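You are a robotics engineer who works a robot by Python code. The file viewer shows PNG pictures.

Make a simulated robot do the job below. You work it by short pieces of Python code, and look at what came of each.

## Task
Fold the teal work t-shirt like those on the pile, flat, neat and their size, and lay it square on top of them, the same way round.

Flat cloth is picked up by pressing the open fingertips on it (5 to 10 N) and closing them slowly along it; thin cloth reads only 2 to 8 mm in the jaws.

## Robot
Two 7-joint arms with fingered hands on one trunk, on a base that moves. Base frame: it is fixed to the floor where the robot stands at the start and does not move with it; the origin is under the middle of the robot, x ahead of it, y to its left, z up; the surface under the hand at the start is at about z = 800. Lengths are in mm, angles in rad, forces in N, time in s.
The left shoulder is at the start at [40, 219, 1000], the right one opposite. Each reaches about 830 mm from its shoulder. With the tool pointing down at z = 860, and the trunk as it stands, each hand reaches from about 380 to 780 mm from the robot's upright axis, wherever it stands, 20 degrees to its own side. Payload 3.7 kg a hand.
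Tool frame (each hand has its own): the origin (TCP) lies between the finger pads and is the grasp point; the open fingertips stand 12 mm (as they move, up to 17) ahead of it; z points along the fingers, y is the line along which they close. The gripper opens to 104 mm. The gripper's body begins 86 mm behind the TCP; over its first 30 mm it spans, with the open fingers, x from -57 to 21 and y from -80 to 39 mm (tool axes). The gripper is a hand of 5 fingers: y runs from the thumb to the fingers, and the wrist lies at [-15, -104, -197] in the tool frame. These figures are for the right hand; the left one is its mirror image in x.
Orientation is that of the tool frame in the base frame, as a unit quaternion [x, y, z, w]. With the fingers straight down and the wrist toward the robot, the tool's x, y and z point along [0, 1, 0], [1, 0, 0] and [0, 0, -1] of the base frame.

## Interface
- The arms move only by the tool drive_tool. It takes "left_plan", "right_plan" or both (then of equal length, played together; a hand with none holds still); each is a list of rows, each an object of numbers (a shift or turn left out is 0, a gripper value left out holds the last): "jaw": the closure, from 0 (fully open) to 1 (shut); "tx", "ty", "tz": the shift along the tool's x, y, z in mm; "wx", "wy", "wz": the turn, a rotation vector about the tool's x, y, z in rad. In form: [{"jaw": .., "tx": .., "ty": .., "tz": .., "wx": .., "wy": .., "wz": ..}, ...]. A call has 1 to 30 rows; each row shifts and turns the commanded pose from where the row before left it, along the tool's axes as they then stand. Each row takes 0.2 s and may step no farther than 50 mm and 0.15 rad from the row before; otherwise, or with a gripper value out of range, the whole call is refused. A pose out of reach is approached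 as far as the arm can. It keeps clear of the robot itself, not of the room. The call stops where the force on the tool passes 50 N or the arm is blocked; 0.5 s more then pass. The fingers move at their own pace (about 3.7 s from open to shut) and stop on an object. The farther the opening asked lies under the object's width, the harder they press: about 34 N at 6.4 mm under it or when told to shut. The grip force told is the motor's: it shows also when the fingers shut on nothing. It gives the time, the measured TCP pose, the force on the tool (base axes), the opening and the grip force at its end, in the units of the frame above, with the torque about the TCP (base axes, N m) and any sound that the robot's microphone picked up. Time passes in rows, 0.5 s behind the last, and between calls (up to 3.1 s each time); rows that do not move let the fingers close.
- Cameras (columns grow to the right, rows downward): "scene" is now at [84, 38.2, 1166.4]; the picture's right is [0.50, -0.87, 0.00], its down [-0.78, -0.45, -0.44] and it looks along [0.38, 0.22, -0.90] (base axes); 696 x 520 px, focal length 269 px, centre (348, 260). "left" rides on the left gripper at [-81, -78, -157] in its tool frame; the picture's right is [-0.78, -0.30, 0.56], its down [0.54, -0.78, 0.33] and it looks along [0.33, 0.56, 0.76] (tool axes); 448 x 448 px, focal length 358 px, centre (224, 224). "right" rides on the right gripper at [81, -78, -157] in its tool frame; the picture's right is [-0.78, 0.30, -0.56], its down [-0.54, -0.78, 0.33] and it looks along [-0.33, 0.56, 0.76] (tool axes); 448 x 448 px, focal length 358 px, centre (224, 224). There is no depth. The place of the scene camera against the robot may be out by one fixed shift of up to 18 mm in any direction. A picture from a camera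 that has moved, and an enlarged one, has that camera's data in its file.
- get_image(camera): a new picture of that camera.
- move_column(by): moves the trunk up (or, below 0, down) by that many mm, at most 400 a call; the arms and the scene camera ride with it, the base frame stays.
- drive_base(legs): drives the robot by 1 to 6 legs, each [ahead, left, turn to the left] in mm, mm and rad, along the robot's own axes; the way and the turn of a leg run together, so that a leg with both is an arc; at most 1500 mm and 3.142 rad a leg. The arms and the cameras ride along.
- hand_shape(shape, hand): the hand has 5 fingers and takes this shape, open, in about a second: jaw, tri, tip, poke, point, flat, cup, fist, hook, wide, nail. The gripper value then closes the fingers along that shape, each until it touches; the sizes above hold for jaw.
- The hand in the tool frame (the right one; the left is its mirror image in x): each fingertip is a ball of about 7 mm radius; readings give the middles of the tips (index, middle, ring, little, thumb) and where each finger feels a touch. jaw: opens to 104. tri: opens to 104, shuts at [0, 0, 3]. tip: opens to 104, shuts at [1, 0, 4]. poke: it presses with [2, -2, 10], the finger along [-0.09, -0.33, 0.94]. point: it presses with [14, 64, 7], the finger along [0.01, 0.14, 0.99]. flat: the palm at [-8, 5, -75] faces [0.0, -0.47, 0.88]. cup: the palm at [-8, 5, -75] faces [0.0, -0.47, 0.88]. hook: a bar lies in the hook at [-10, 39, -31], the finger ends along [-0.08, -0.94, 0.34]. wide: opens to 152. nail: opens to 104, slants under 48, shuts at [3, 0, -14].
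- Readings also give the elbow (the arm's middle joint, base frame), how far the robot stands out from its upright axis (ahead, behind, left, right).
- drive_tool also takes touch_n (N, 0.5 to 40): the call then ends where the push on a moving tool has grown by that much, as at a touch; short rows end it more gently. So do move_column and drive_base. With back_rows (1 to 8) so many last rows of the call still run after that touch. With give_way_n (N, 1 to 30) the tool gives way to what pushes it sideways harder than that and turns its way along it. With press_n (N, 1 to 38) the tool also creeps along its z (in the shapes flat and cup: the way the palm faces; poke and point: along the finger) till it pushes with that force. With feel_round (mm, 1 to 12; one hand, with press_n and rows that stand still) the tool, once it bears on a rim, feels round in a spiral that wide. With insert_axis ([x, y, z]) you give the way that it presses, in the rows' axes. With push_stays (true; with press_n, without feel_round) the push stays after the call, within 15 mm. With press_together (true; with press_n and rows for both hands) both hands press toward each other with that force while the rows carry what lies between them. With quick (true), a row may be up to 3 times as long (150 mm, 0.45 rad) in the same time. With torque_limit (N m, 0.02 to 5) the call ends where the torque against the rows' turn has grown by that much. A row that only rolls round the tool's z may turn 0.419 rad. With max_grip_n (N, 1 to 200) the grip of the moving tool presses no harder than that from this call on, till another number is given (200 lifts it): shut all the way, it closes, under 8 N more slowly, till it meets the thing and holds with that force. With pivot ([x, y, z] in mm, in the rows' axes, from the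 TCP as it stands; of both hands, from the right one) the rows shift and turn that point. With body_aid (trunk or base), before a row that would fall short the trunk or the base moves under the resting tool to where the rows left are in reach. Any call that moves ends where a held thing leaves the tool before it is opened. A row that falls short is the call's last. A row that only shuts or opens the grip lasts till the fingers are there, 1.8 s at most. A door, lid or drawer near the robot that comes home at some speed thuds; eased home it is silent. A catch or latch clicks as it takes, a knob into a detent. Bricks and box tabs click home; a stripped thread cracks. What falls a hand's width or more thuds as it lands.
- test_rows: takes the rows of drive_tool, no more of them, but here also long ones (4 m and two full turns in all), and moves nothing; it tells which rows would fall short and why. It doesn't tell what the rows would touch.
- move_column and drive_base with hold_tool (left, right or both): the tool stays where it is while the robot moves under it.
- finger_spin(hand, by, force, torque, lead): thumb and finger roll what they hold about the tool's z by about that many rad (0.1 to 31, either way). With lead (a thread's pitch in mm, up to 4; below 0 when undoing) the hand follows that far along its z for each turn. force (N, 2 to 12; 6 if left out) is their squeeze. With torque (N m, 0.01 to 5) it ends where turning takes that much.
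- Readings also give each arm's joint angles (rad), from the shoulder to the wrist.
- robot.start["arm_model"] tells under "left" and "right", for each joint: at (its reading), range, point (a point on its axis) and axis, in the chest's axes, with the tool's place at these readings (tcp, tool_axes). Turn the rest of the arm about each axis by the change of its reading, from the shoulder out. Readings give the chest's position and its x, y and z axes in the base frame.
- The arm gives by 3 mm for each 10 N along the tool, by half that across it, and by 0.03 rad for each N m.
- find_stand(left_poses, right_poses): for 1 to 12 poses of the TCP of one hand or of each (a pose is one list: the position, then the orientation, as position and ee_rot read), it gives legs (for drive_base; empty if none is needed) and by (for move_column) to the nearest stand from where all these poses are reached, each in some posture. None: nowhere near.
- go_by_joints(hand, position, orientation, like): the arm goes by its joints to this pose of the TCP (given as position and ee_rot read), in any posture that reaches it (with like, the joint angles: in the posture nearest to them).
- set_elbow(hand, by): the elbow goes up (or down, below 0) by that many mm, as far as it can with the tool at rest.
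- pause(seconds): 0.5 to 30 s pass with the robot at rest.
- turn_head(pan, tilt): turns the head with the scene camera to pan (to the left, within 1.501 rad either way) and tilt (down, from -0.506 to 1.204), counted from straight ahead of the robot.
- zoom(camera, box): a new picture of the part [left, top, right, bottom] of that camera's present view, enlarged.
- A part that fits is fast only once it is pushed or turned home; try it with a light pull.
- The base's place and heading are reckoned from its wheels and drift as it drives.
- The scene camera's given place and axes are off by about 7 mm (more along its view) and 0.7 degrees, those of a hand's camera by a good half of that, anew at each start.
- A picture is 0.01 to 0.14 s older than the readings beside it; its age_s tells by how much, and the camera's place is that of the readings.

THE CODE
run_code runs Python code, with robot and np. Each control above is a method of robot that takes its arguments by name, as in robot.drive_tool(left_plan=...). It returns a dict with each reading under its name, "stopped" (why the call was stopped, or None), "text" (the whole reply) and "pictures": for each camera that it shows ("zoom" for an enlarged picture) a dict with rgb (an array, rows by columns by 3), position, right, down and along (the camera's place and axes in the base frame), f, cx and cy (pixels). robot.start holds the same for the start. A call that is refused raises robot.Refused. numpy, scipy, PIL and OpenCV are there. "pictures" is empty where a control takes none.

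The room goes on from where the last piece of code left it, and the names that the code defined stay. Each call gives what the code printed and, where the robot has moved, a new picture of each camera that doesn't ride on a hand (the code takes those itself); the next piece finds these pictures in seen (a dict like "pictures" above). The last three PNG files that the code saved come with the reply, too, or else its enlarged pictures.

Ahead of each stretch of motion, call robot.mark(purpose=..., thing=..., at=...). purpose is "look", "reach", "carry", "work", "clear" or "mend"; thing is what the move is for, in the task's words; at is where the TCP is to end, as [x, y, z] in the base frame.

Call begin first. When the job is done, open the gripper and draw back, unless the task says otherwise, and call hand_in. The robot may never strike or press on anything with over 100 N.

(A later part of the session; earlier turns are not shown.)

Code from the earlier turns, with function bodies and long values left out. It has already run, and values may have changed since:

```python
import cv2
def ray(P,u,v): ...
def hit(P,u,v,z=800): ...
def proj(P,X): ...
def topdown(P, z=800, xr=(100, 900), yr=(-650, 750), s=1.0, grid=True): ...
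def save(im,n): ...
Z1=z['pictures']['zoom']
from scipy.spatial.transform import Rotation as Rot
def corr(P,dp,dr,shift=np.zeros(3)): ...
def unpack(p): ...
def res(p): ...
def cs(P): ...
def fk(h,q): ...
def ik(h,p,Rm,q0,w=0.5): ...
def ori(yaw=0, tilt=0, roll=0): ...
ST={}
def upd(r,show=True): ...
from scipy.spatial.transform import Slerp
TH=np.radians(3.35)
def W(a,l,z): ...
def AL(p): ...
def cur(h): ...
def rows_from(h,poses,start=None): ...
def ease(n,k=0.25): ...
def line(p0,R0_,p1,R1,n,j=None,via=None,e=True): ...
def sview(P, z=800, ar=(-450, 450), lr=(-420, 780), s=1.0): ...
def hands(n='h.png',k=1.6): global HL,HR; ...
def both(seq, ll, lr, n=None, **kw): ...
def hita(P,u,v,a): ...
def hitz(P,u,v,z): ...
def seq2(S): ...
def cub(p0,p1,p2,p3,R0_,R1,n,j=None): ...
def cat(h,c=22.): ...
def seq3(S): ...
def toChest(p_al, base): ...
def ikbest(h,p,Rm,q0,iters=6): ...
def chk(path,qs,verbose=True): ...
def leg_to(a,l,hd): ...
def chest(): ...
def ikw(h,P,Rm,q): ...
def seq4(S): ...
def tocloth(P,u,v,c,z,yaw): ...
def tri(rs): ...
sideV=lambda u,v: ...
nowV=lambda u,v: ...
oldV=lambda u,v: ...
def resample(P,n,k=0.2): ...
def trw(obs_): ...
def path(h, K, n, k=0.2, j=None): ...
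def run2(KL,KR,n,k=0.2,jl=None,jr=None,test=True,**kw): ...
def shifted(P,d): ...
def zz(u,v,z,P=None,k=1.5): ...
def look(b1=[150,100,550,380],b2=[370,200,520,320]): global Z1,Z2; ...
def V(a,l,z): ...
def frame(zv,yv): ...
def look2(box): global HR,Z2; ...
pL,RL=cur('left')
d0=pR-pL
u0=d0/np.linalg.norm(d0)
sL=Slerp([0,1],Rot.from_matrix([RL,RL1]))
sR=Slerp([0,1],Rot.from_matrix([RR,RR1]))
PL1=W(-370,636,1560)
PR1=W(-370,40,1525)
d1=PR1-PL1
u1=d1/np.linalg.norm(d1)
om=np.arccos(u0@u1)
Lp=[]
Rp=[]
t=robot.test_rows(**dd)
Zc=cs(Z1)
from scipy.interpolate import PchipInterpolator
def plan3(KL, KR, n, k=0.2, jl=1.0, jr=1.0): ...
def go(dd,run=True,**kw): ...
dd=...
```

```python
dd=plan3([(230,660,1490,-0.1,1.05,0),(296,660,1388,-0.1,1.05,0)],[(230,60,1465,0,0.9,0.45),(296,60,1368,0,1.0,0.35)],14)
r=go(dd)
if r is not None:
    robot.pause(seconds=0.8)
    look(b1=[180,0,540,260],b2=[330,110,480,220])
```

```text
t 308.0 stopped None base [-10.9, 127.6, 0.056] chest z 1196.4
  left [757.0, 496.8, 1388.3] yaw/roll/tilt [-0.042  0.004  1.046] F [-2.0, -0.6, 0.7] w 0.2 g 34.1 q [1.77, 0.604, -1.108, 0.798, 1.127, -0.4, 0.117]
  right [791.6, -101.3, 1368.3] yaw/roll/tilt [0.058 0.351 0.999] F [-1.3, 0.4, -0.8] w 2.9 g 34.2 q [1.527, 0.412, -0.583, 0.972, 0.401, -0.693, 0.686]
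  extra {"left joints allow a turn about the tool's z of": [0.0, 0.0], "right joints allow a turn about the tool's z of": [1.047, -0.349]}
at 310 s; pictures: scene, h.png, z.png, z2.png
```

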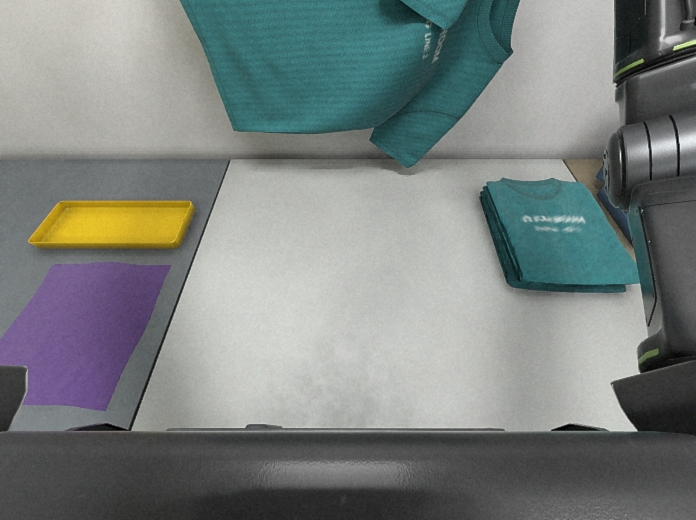

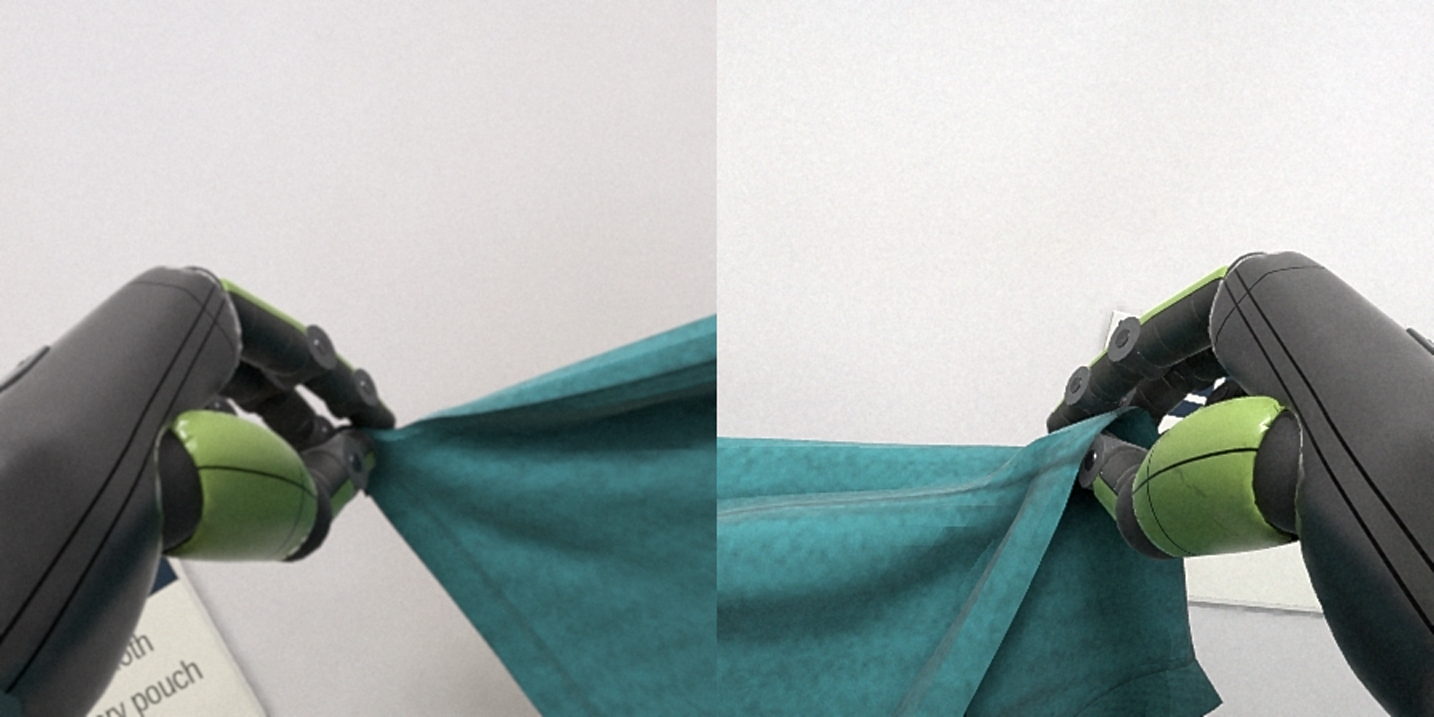

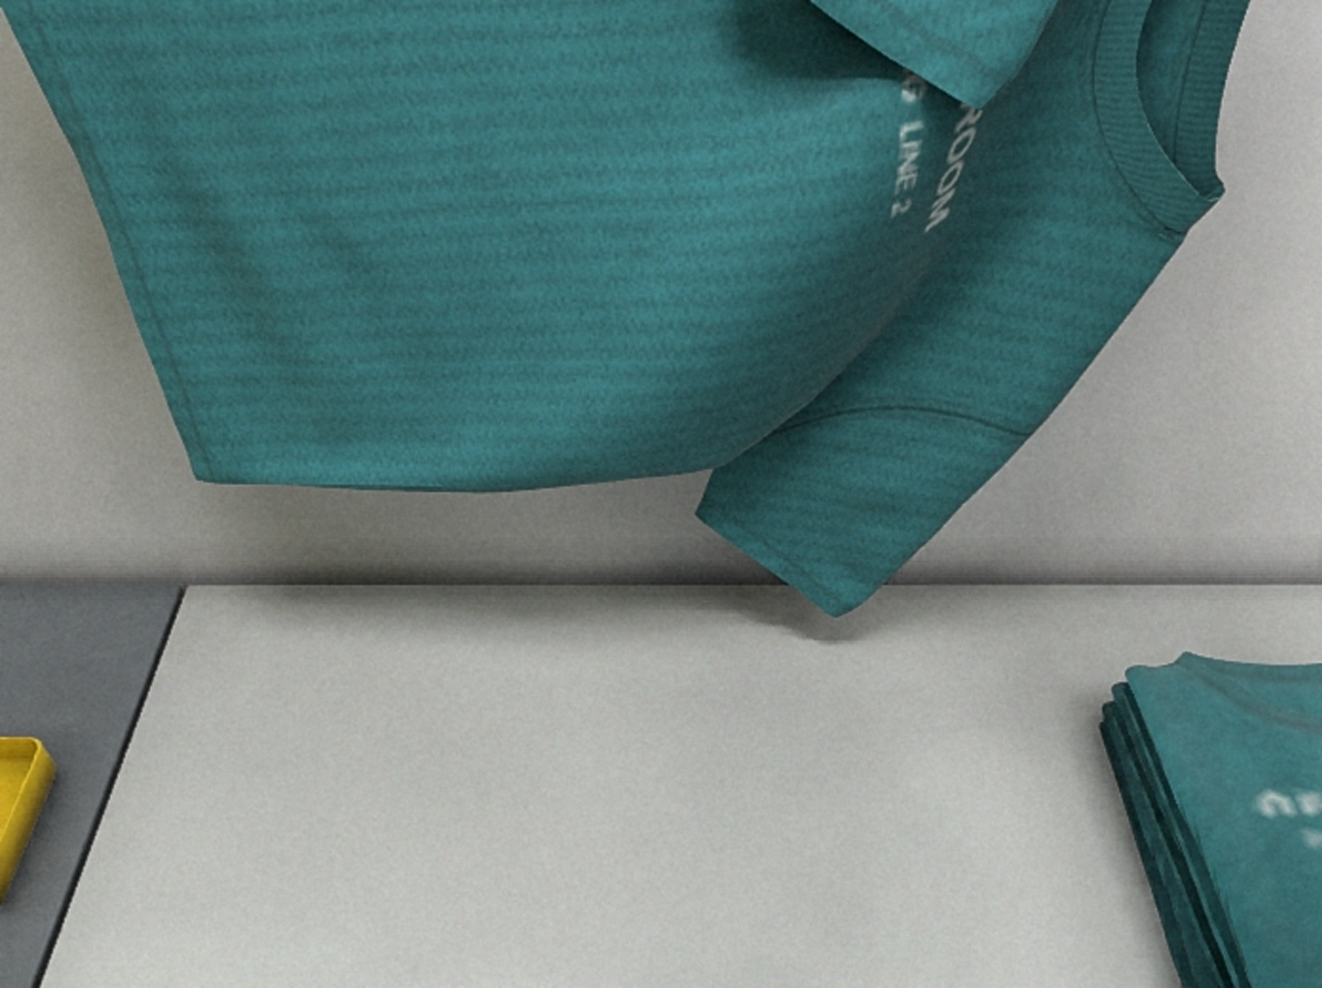

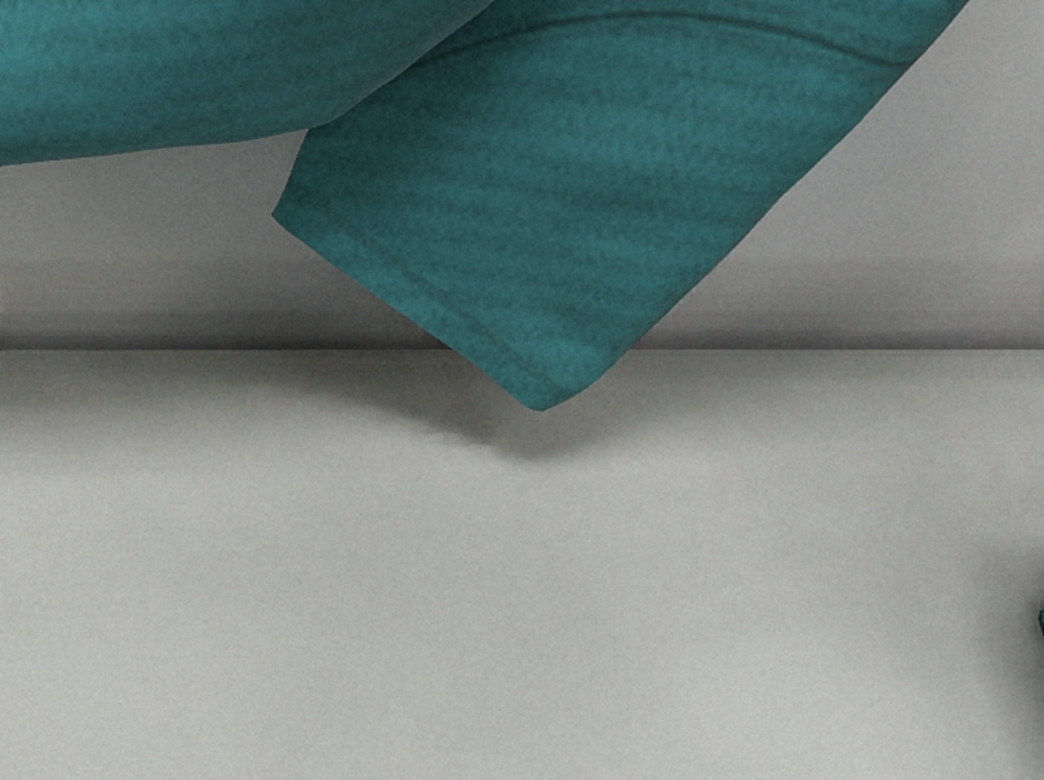

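```python
dd=plan3([(280,660,1360,-0.1,1.05,0),(135,660,1277,-0.1,0.92,0),(-15,660,1175,-0.1,0.75,0)],
         [(280,60,1341,0,1.0,0.35),(135,60,1258,0,0.85,0.42),(-10,60,1158,0,0.72,0.45)],18)
r=go(dd)
if r is not None:
    r=upd(robot.drive_base(legs=[leg_to(-725,340,0)],hold_tool='both'))
    print(AL(cur('left')[0]),AL(cur('right')[0]),AL(np.r_[ST['robot x, y, heading'][:2],0]))
    look(b1=[160,20,540,300],b2=[360,60,500,220])
```

```text
t 313.7 stopped None base [-10.9, 127.6, 0.056] chest z 1196.5
  left [446.0, 476.9, 1174.2] yaw/roll/tilt [-0.044 -0.004  0.756] F [-1.2, -0.5, 0.1] w 0.2 g 34.3 q [1.154, 1.662, -0.967, 2.356, 0.574, -0.668, 1.18]
  right [486.0, -118.6, 1157.1] yaw/roll/tilt [0.059 0.444 0.721] F [-0.7, 0.4, -0.5] w 2.7 g 33.8 q [0.314, 1.159, -0.016, 2.414, 0.562, -1.038, 1.283]
  extra {"left joints allow a turn about the tool's z of": [0.175, -1.92], "right joints allow a turn about the tool's z of": [1.745, -0.524]}
t 319.5 stopped None base [-243.2, 117.1, 0.056] chest z 1197.5
  left [446.2, 475.9, 1173.6] yaw/roll/tilt [-0.043 -0.007  0.756] F [-1.3, -0.6, 0.3] w 0.2 g 34.4 q [1.363, 0.946, -1.089, 1.47, 0.714, -0.59, 0.679]
  right [485.6, -121.1, 1157.3] yaw/roll/tilt [0.058 0.451 0.722] F [-0.4, 0.3, -0.6] w 2.7 g 33.8 q [1.004, 0.681, -0.517, 1.491, 0.562, -0.798, 0.829]
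[-15.274 656.314] [-10.827  58.032] [-724.463  338.412]
at 320 s; pictures: scene, h.png, z.png, z2.png
```

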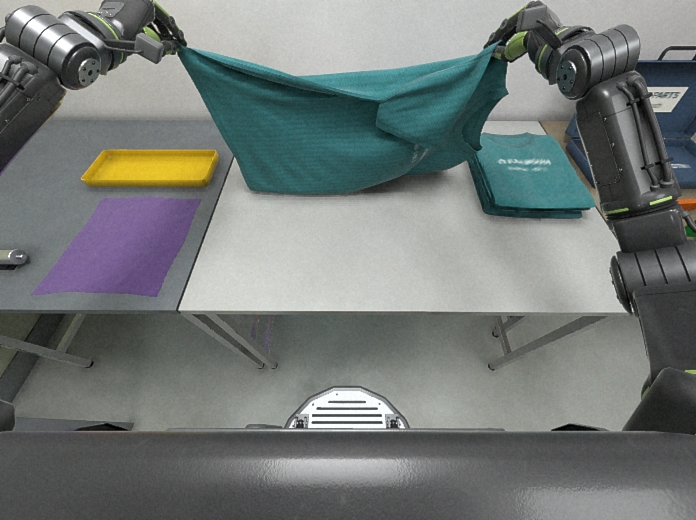

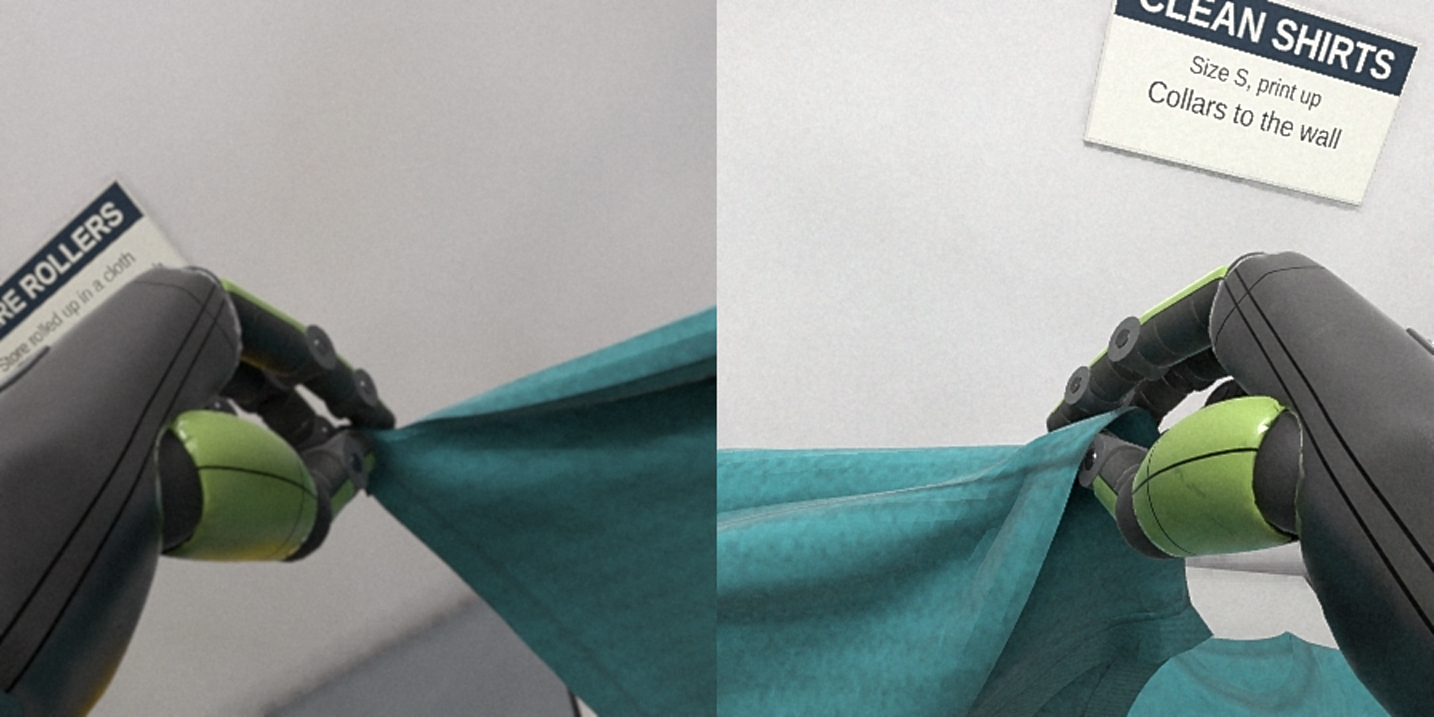

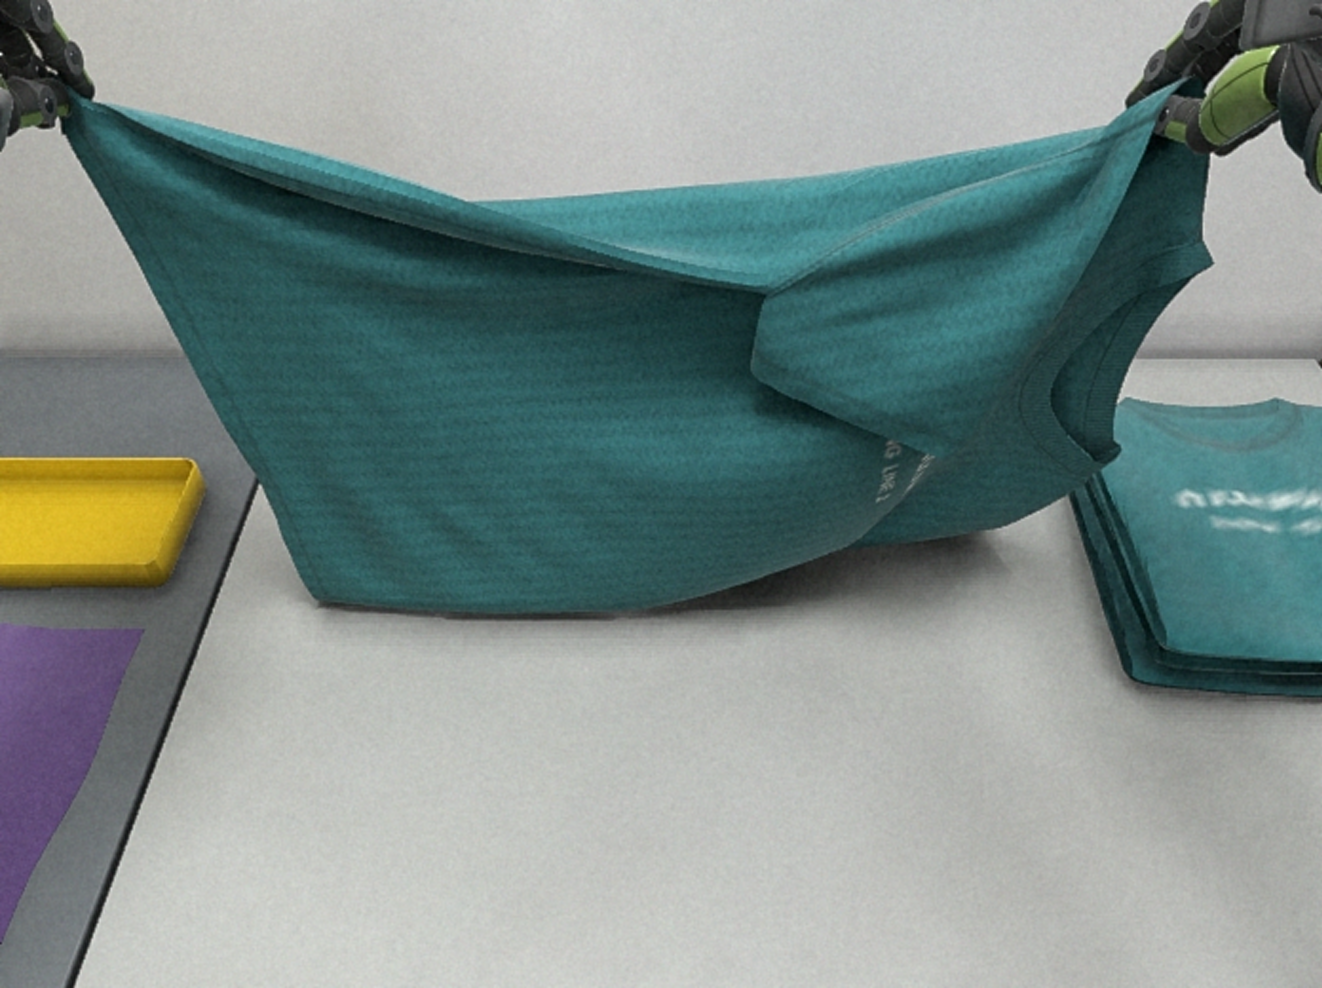

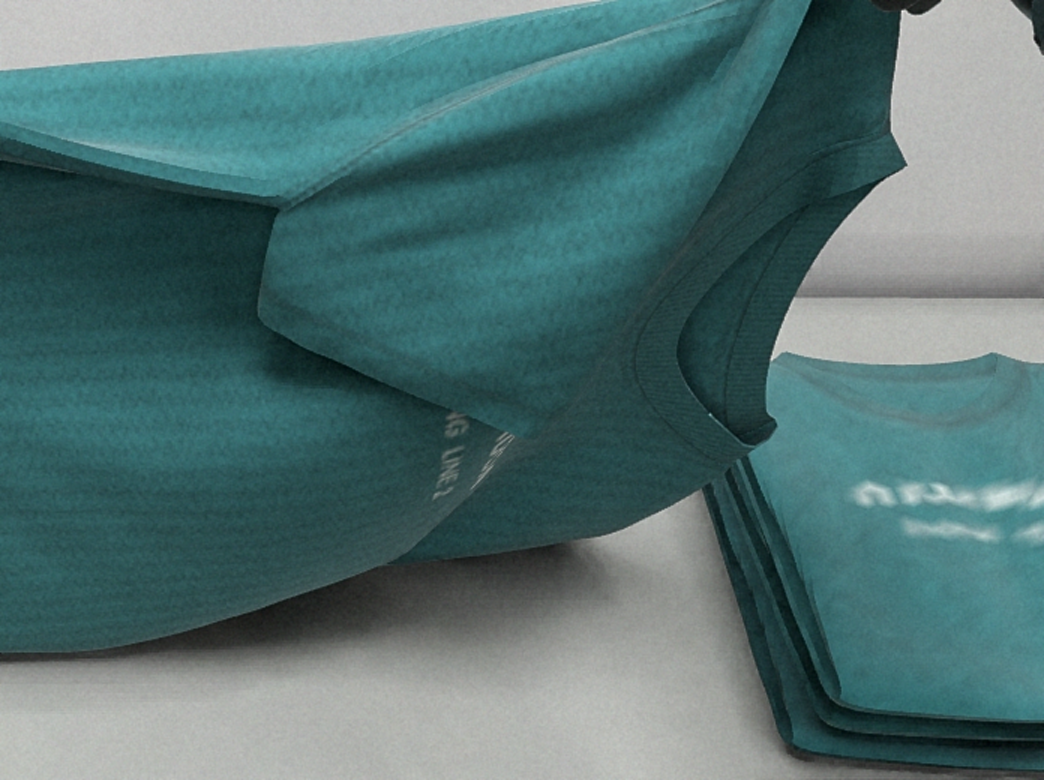

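```python
Zc=cs(Z1)
for nm,uv in [('hemtouch',(320,603)),('mid',(560,612)),('sl',(880,545)),('sh',(1000,528))]:
    print(nm,[hitz(Zc,uv[0]/1.9,uv[1]/1.9,z) for z in (803,820,850)])
for nm,uv in [('TA',(945,458)),('slo',(752,372)),('armpit',(768,293)),('neckA',(1212,264)),('neckB',(1118,455))]:
    print(nm,[hita(Zc,uv[0]/1.9,uv[1]/1.9,a_) for a_ in (-60,-30,0,30)])
Z=robot.zoom(camera='scene',box=[230,150,400,215])['pictures']['zoom']
g=((Z['rgb']/255.)**0.7*255).astype(np.uint8); save(cv2.resize(g,None,fx=1.9,fy=1.9,interpolation=cv2.INTER_CUBIC),'z2.png')
```

```text
hemtouch [array([ -1., 623., 803.]), array([-19., 614., 820.]), array([-51., 599., 850.])]
mid [array([-13., 412., 803.]), array([-31., 410., 820.]), array([-63., 405., 850.])]
sl [array([ 71., 122., 803.]), array([ 51., 128., 820.]), array([ 15., 139., 850.])]
sh [array([ 94.,   7., 803.]), array([ 73.,  17., 820.]), array([ 36.,  34., 850.])]
TA [array([-60., 132., 985.]), array([-30., 122., 964.]), array([  0., 111., 943.]), array([ 30., 100., 922.])]
slo [array([ -60.,  269., 1047.]), array([ -30.,  265., 1029.]), array([   0.,  262., 1011.]), array([ 30., 259., 993.])]
armpit [array([ -60.,  264., 1094.]), array([ -30.,  260., 1079.]), array([   0.,  256., 1064.]), array([  30.,  253., 1049.])]
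neckA [array([ -60.,   13., 1109.]), array([ -30.,   -4., 1095.]), array([  -0.,  -21., 1080.]), array([  30.,  -38., 1066.])]
neckB [array([-60.,  16., 987.]), array([-30.,  -1., 966.]), array([ -0., -18., 945.]), array([ 30., -35., 924.])]
at 320 s; pictures: z2.png
```

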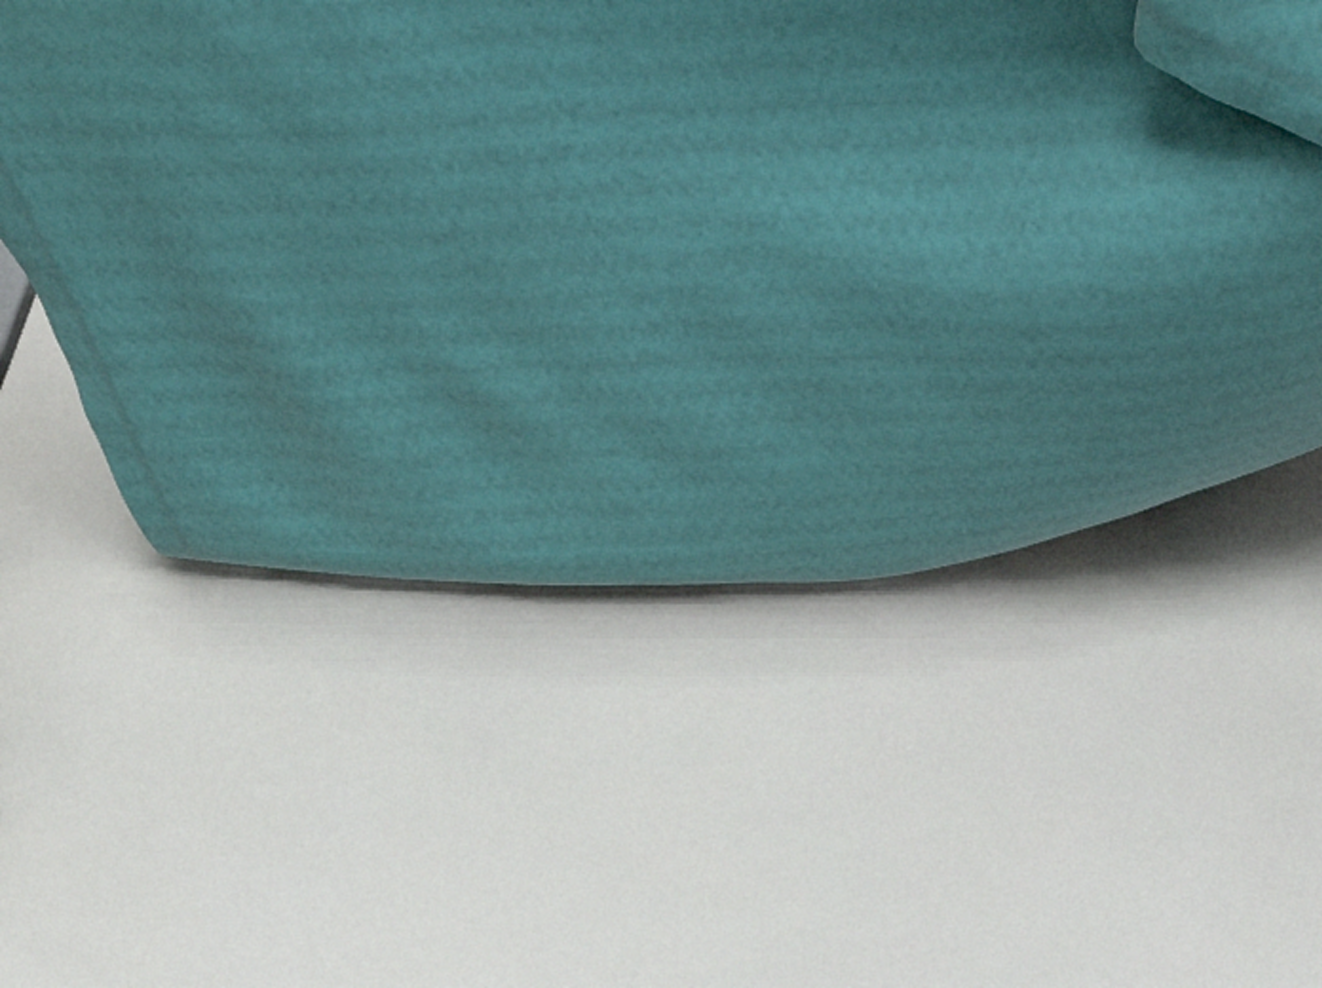

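```python
dd=plan3([(-172,670,1028,-0.1,0.5,0)],[(-165,62,1015,0,0.45,0.5)],9)
r=go(dd)
if r is not None:
    look(b1=[160,60,540,340],b2=[370,130,520,280])
```

```text
t 323.3 stopped None base [-243.2, 117.1, 0.056] chest z 1197.2
  left [289.9, 481.0, 1029.4] yaw/roll/tilt [-0.045  0.001  0.499] F [-0.7, -0.6, 0.4] w 0.2 g 34.1 q [1.012, 1.344, -1.086, 2.004, 0.588, -0.663, 0.963]
  right [331.2, -125.8, 1014.5] yaw/roll/tilt [0.063 0.505 0.455] F [-0.1, 0.1, -0.5] w 2.7 g 34.5 q [0.436, 1.031, -0.386, 1.969, 0.723, -0.747, 1.007]
  extra {"left joints allow a turn about the tool's z of": [0.175, -2.269], "right joints allow a turn about the tool's z of": [2.443, -0.349]}
at 324 s; pictures: scene, h.png, z.png, z2.png
```

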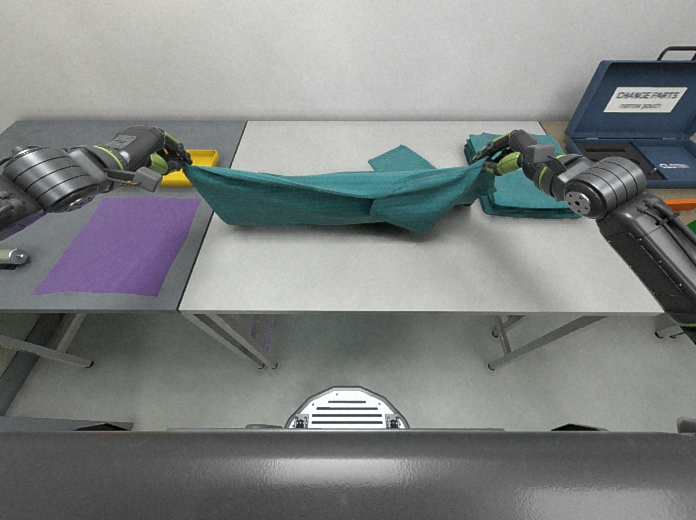

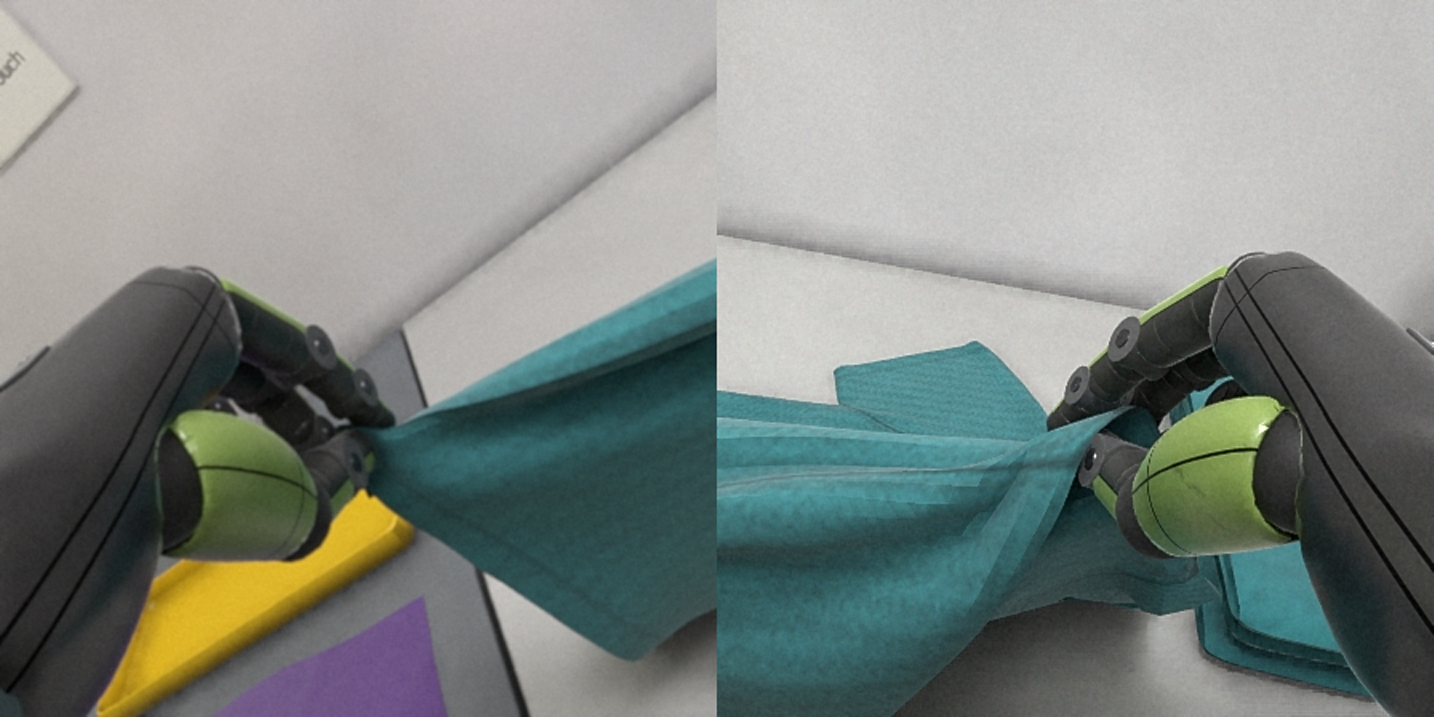

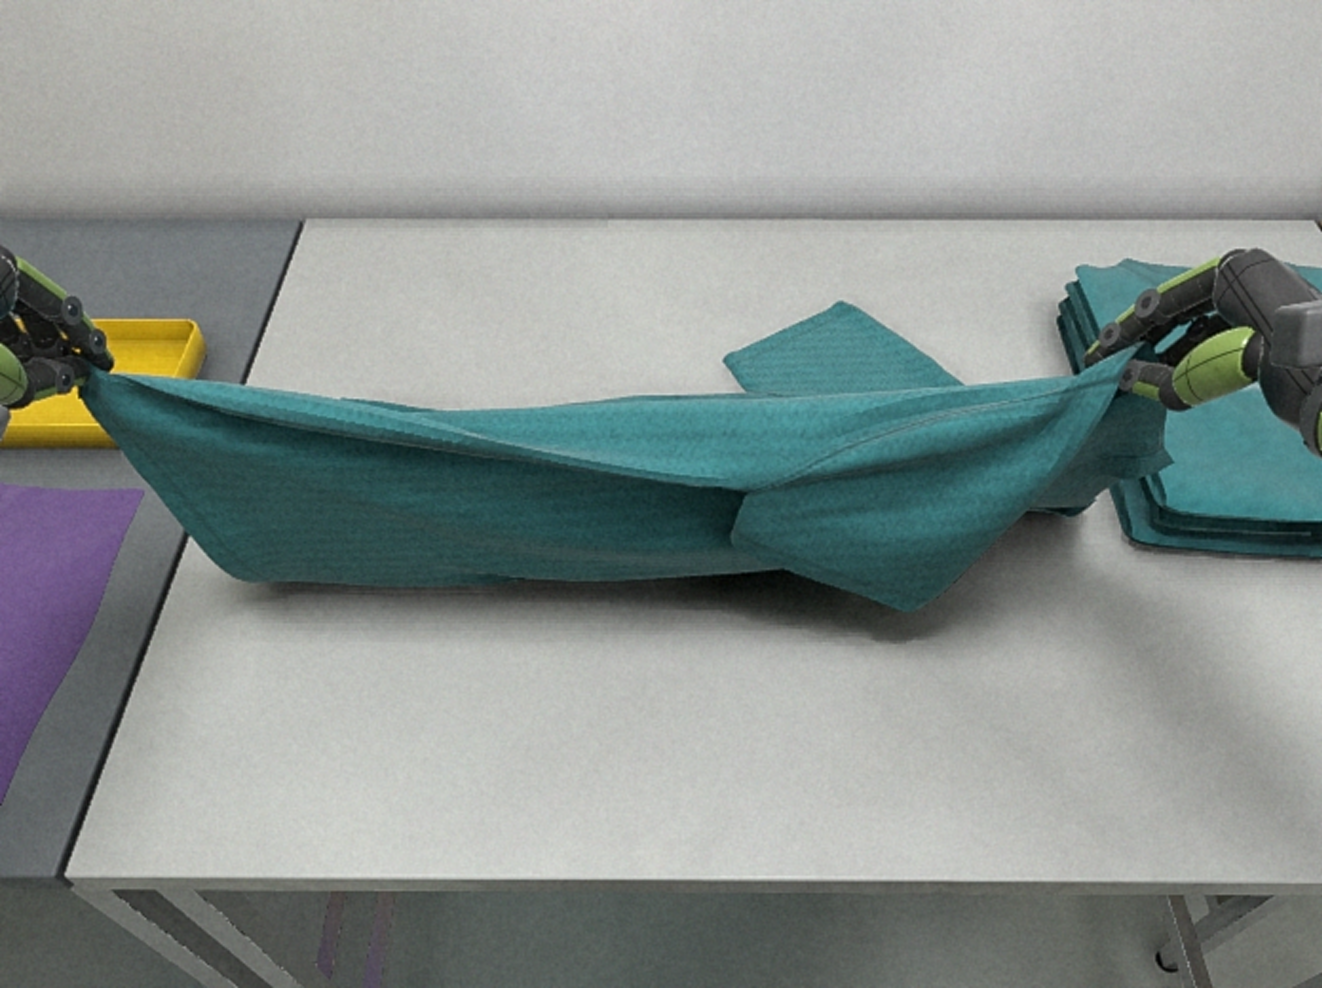

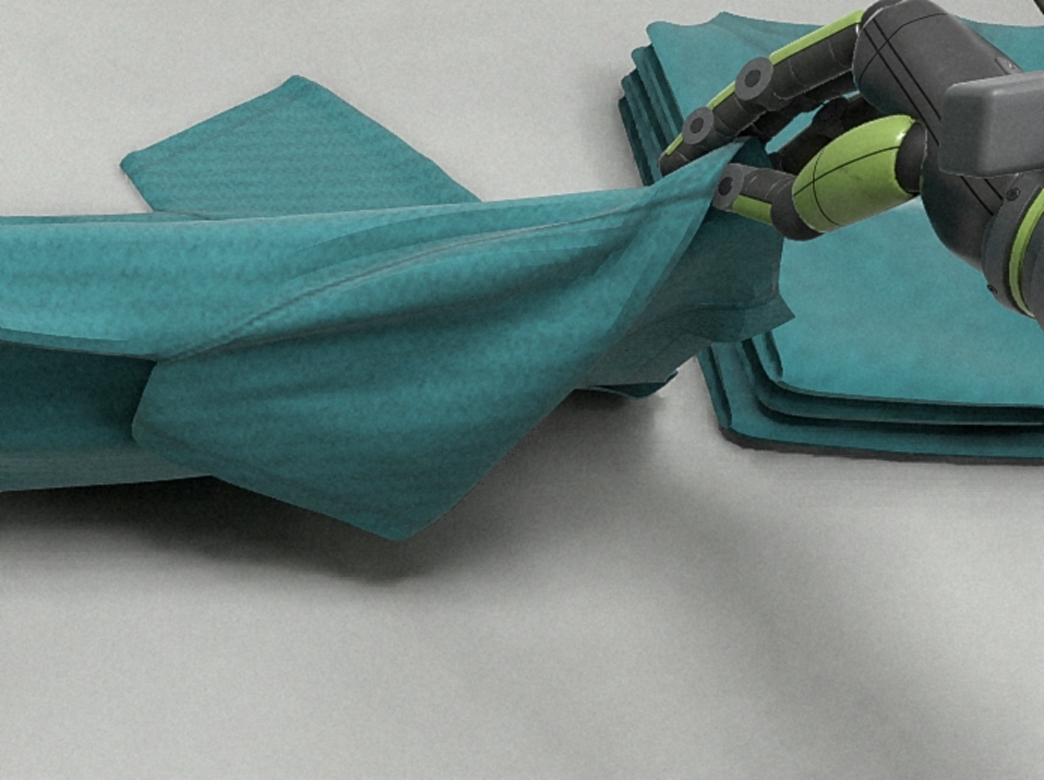

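```python
Zc=cs(Z1)
for nm,uv in [('TB',(840,301)),('sloB',(724,357)),('KB',(342,399)),('shadowTA',(900,635)),('neckB',(1080,512)),('hem',(245,580)),('mid',(560,580))]:
    print(nm,hitz(Zc,uv[0]/1.9,uv[1]/1.9,803))
print('TA',[hitz(Zc,908/1.9,611/1.9,z) for z in(800,815,830)])
Z=robot.zoom(camera='scene',box=[440,170,510,225])['pictures']['zoom']
g=((Z['rgb']/255.)**0.7*255).astype(np.uint8); save(cv2.resize(g,None,fx=1.5,fy=1.5,interpolation=cv2.INTER_CUBIC),'z2.png')
Z=robot.zoom(camera='right',box=[190,300,340,420])['pictures']['zoom']
g=((Z['rgb']/255.)**0.7*255).astype(np.uint8); save(cv2.resize(g,None,fx=2,fy=2,interpolation=cv2.INTER_CUBIC),'z.png')
```

```text
TB [230. 140. 803.]
sloB [143. 262. 803.]
KB [ 85. 619. 803.]
shadowTA [-192.  142.  803.]
neckB [-64. -29. 803.]
hem [-133.  658.  803.]
mid [-135.  406.  803.]
TA [array([-166.,  131.,  800.]), array([-178.,  136.,  815.]), array([-190.,  142.,  830.])]
at 324 s; pictures: z2.png, z.png
```

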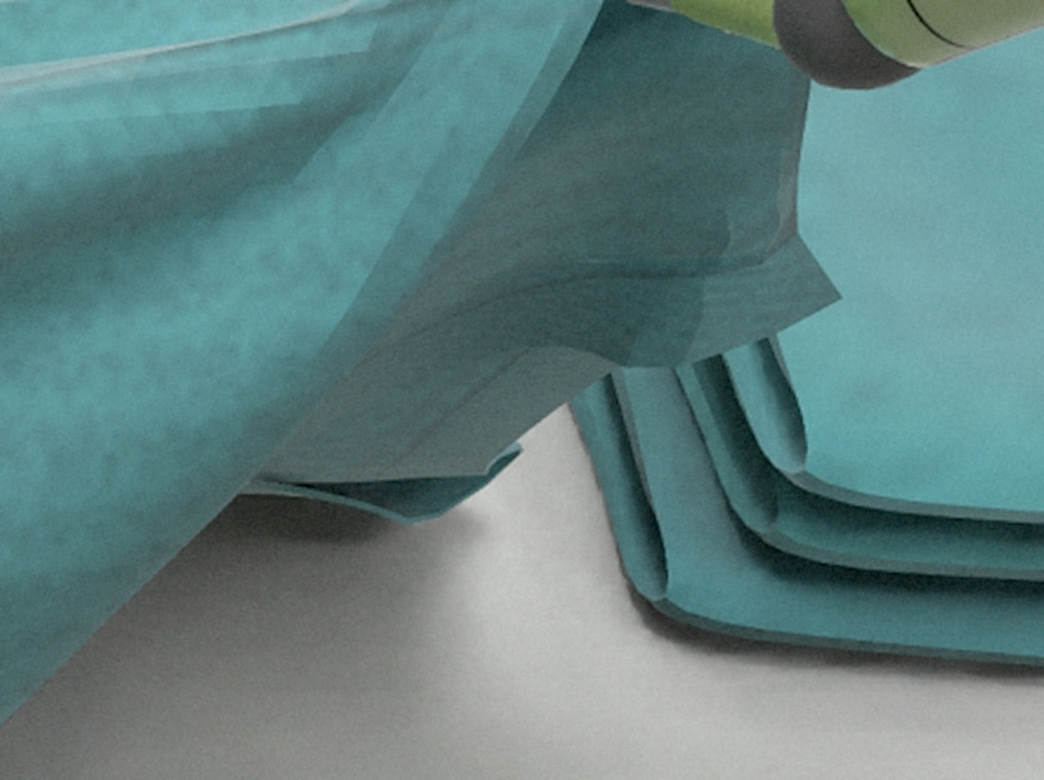

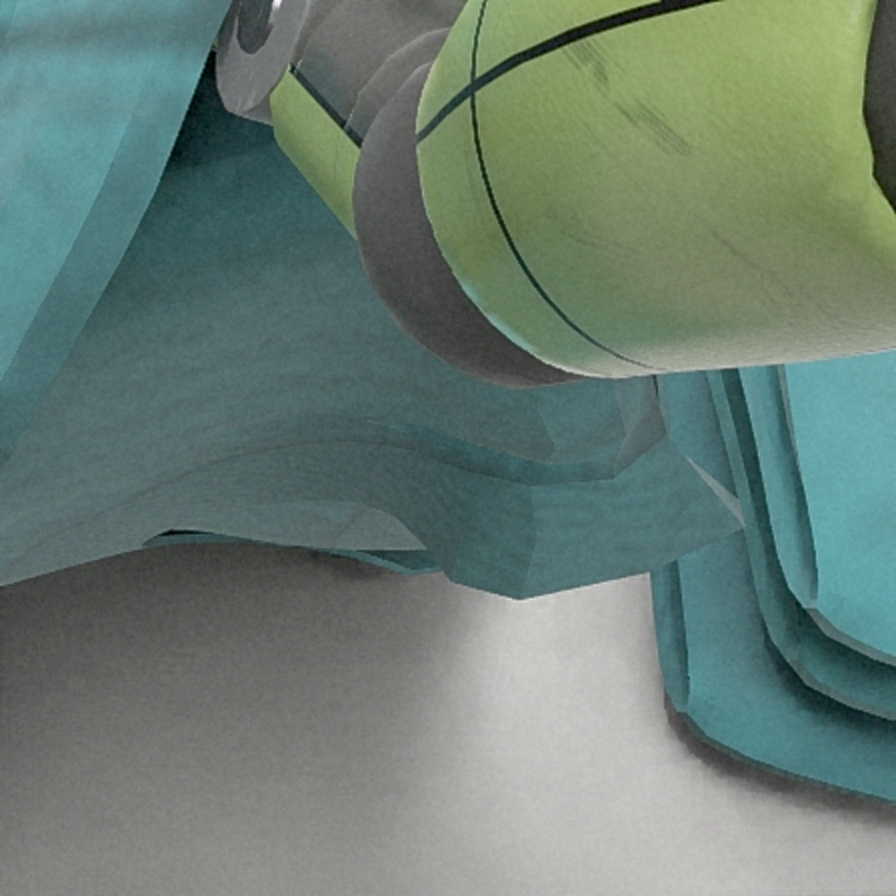

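```python
dd=plan3([(-170,670,1005,-0.1,0.5,0),(-140,670,975,-0.1,0.55,0),(-135,670,940,-0.1,0.55,0)],
         [(-163,62,990,0,0.45,0.5),(-112,62,962,0,0.5,0.5),(-98,62,925,0,0.5,0.5)],9)
r=go(dd)
if r is not None:
    look(b1=[160,60,540,340],b2=[370,130,520,280])
```

```text
t 326.2 stopped None base [-243.2, 117.1, 0.056] chest z 1196.5
  left [325.6, 483.3, 939.5] yaw/roll/tilt [-0.037  0.003  0.545] F [-0.9, -0.6, 0.6] w 0.2 g 34.0 q [0.819, 1.185, -1.098, 1.794, 0.175, -0.503, 1.213]
  right [398.1, -122.3, 924.8] yaw/roll/tilt [0.061 0.498 0.496] F [-0.3, -0.1, -0.3] w 2.7 g 34.4 q [0.487, 0.799, -0.506, 1.606, 0.613, -0.517, 0.853]
  extra {"left joints allow a turn about the tool's z of": [0.349, -2.618], "right joints allow a turn about the tool's z of": [3.142, -0.175]}
at 327 s; pictures: scene, h.png, z.png, z2.png
```

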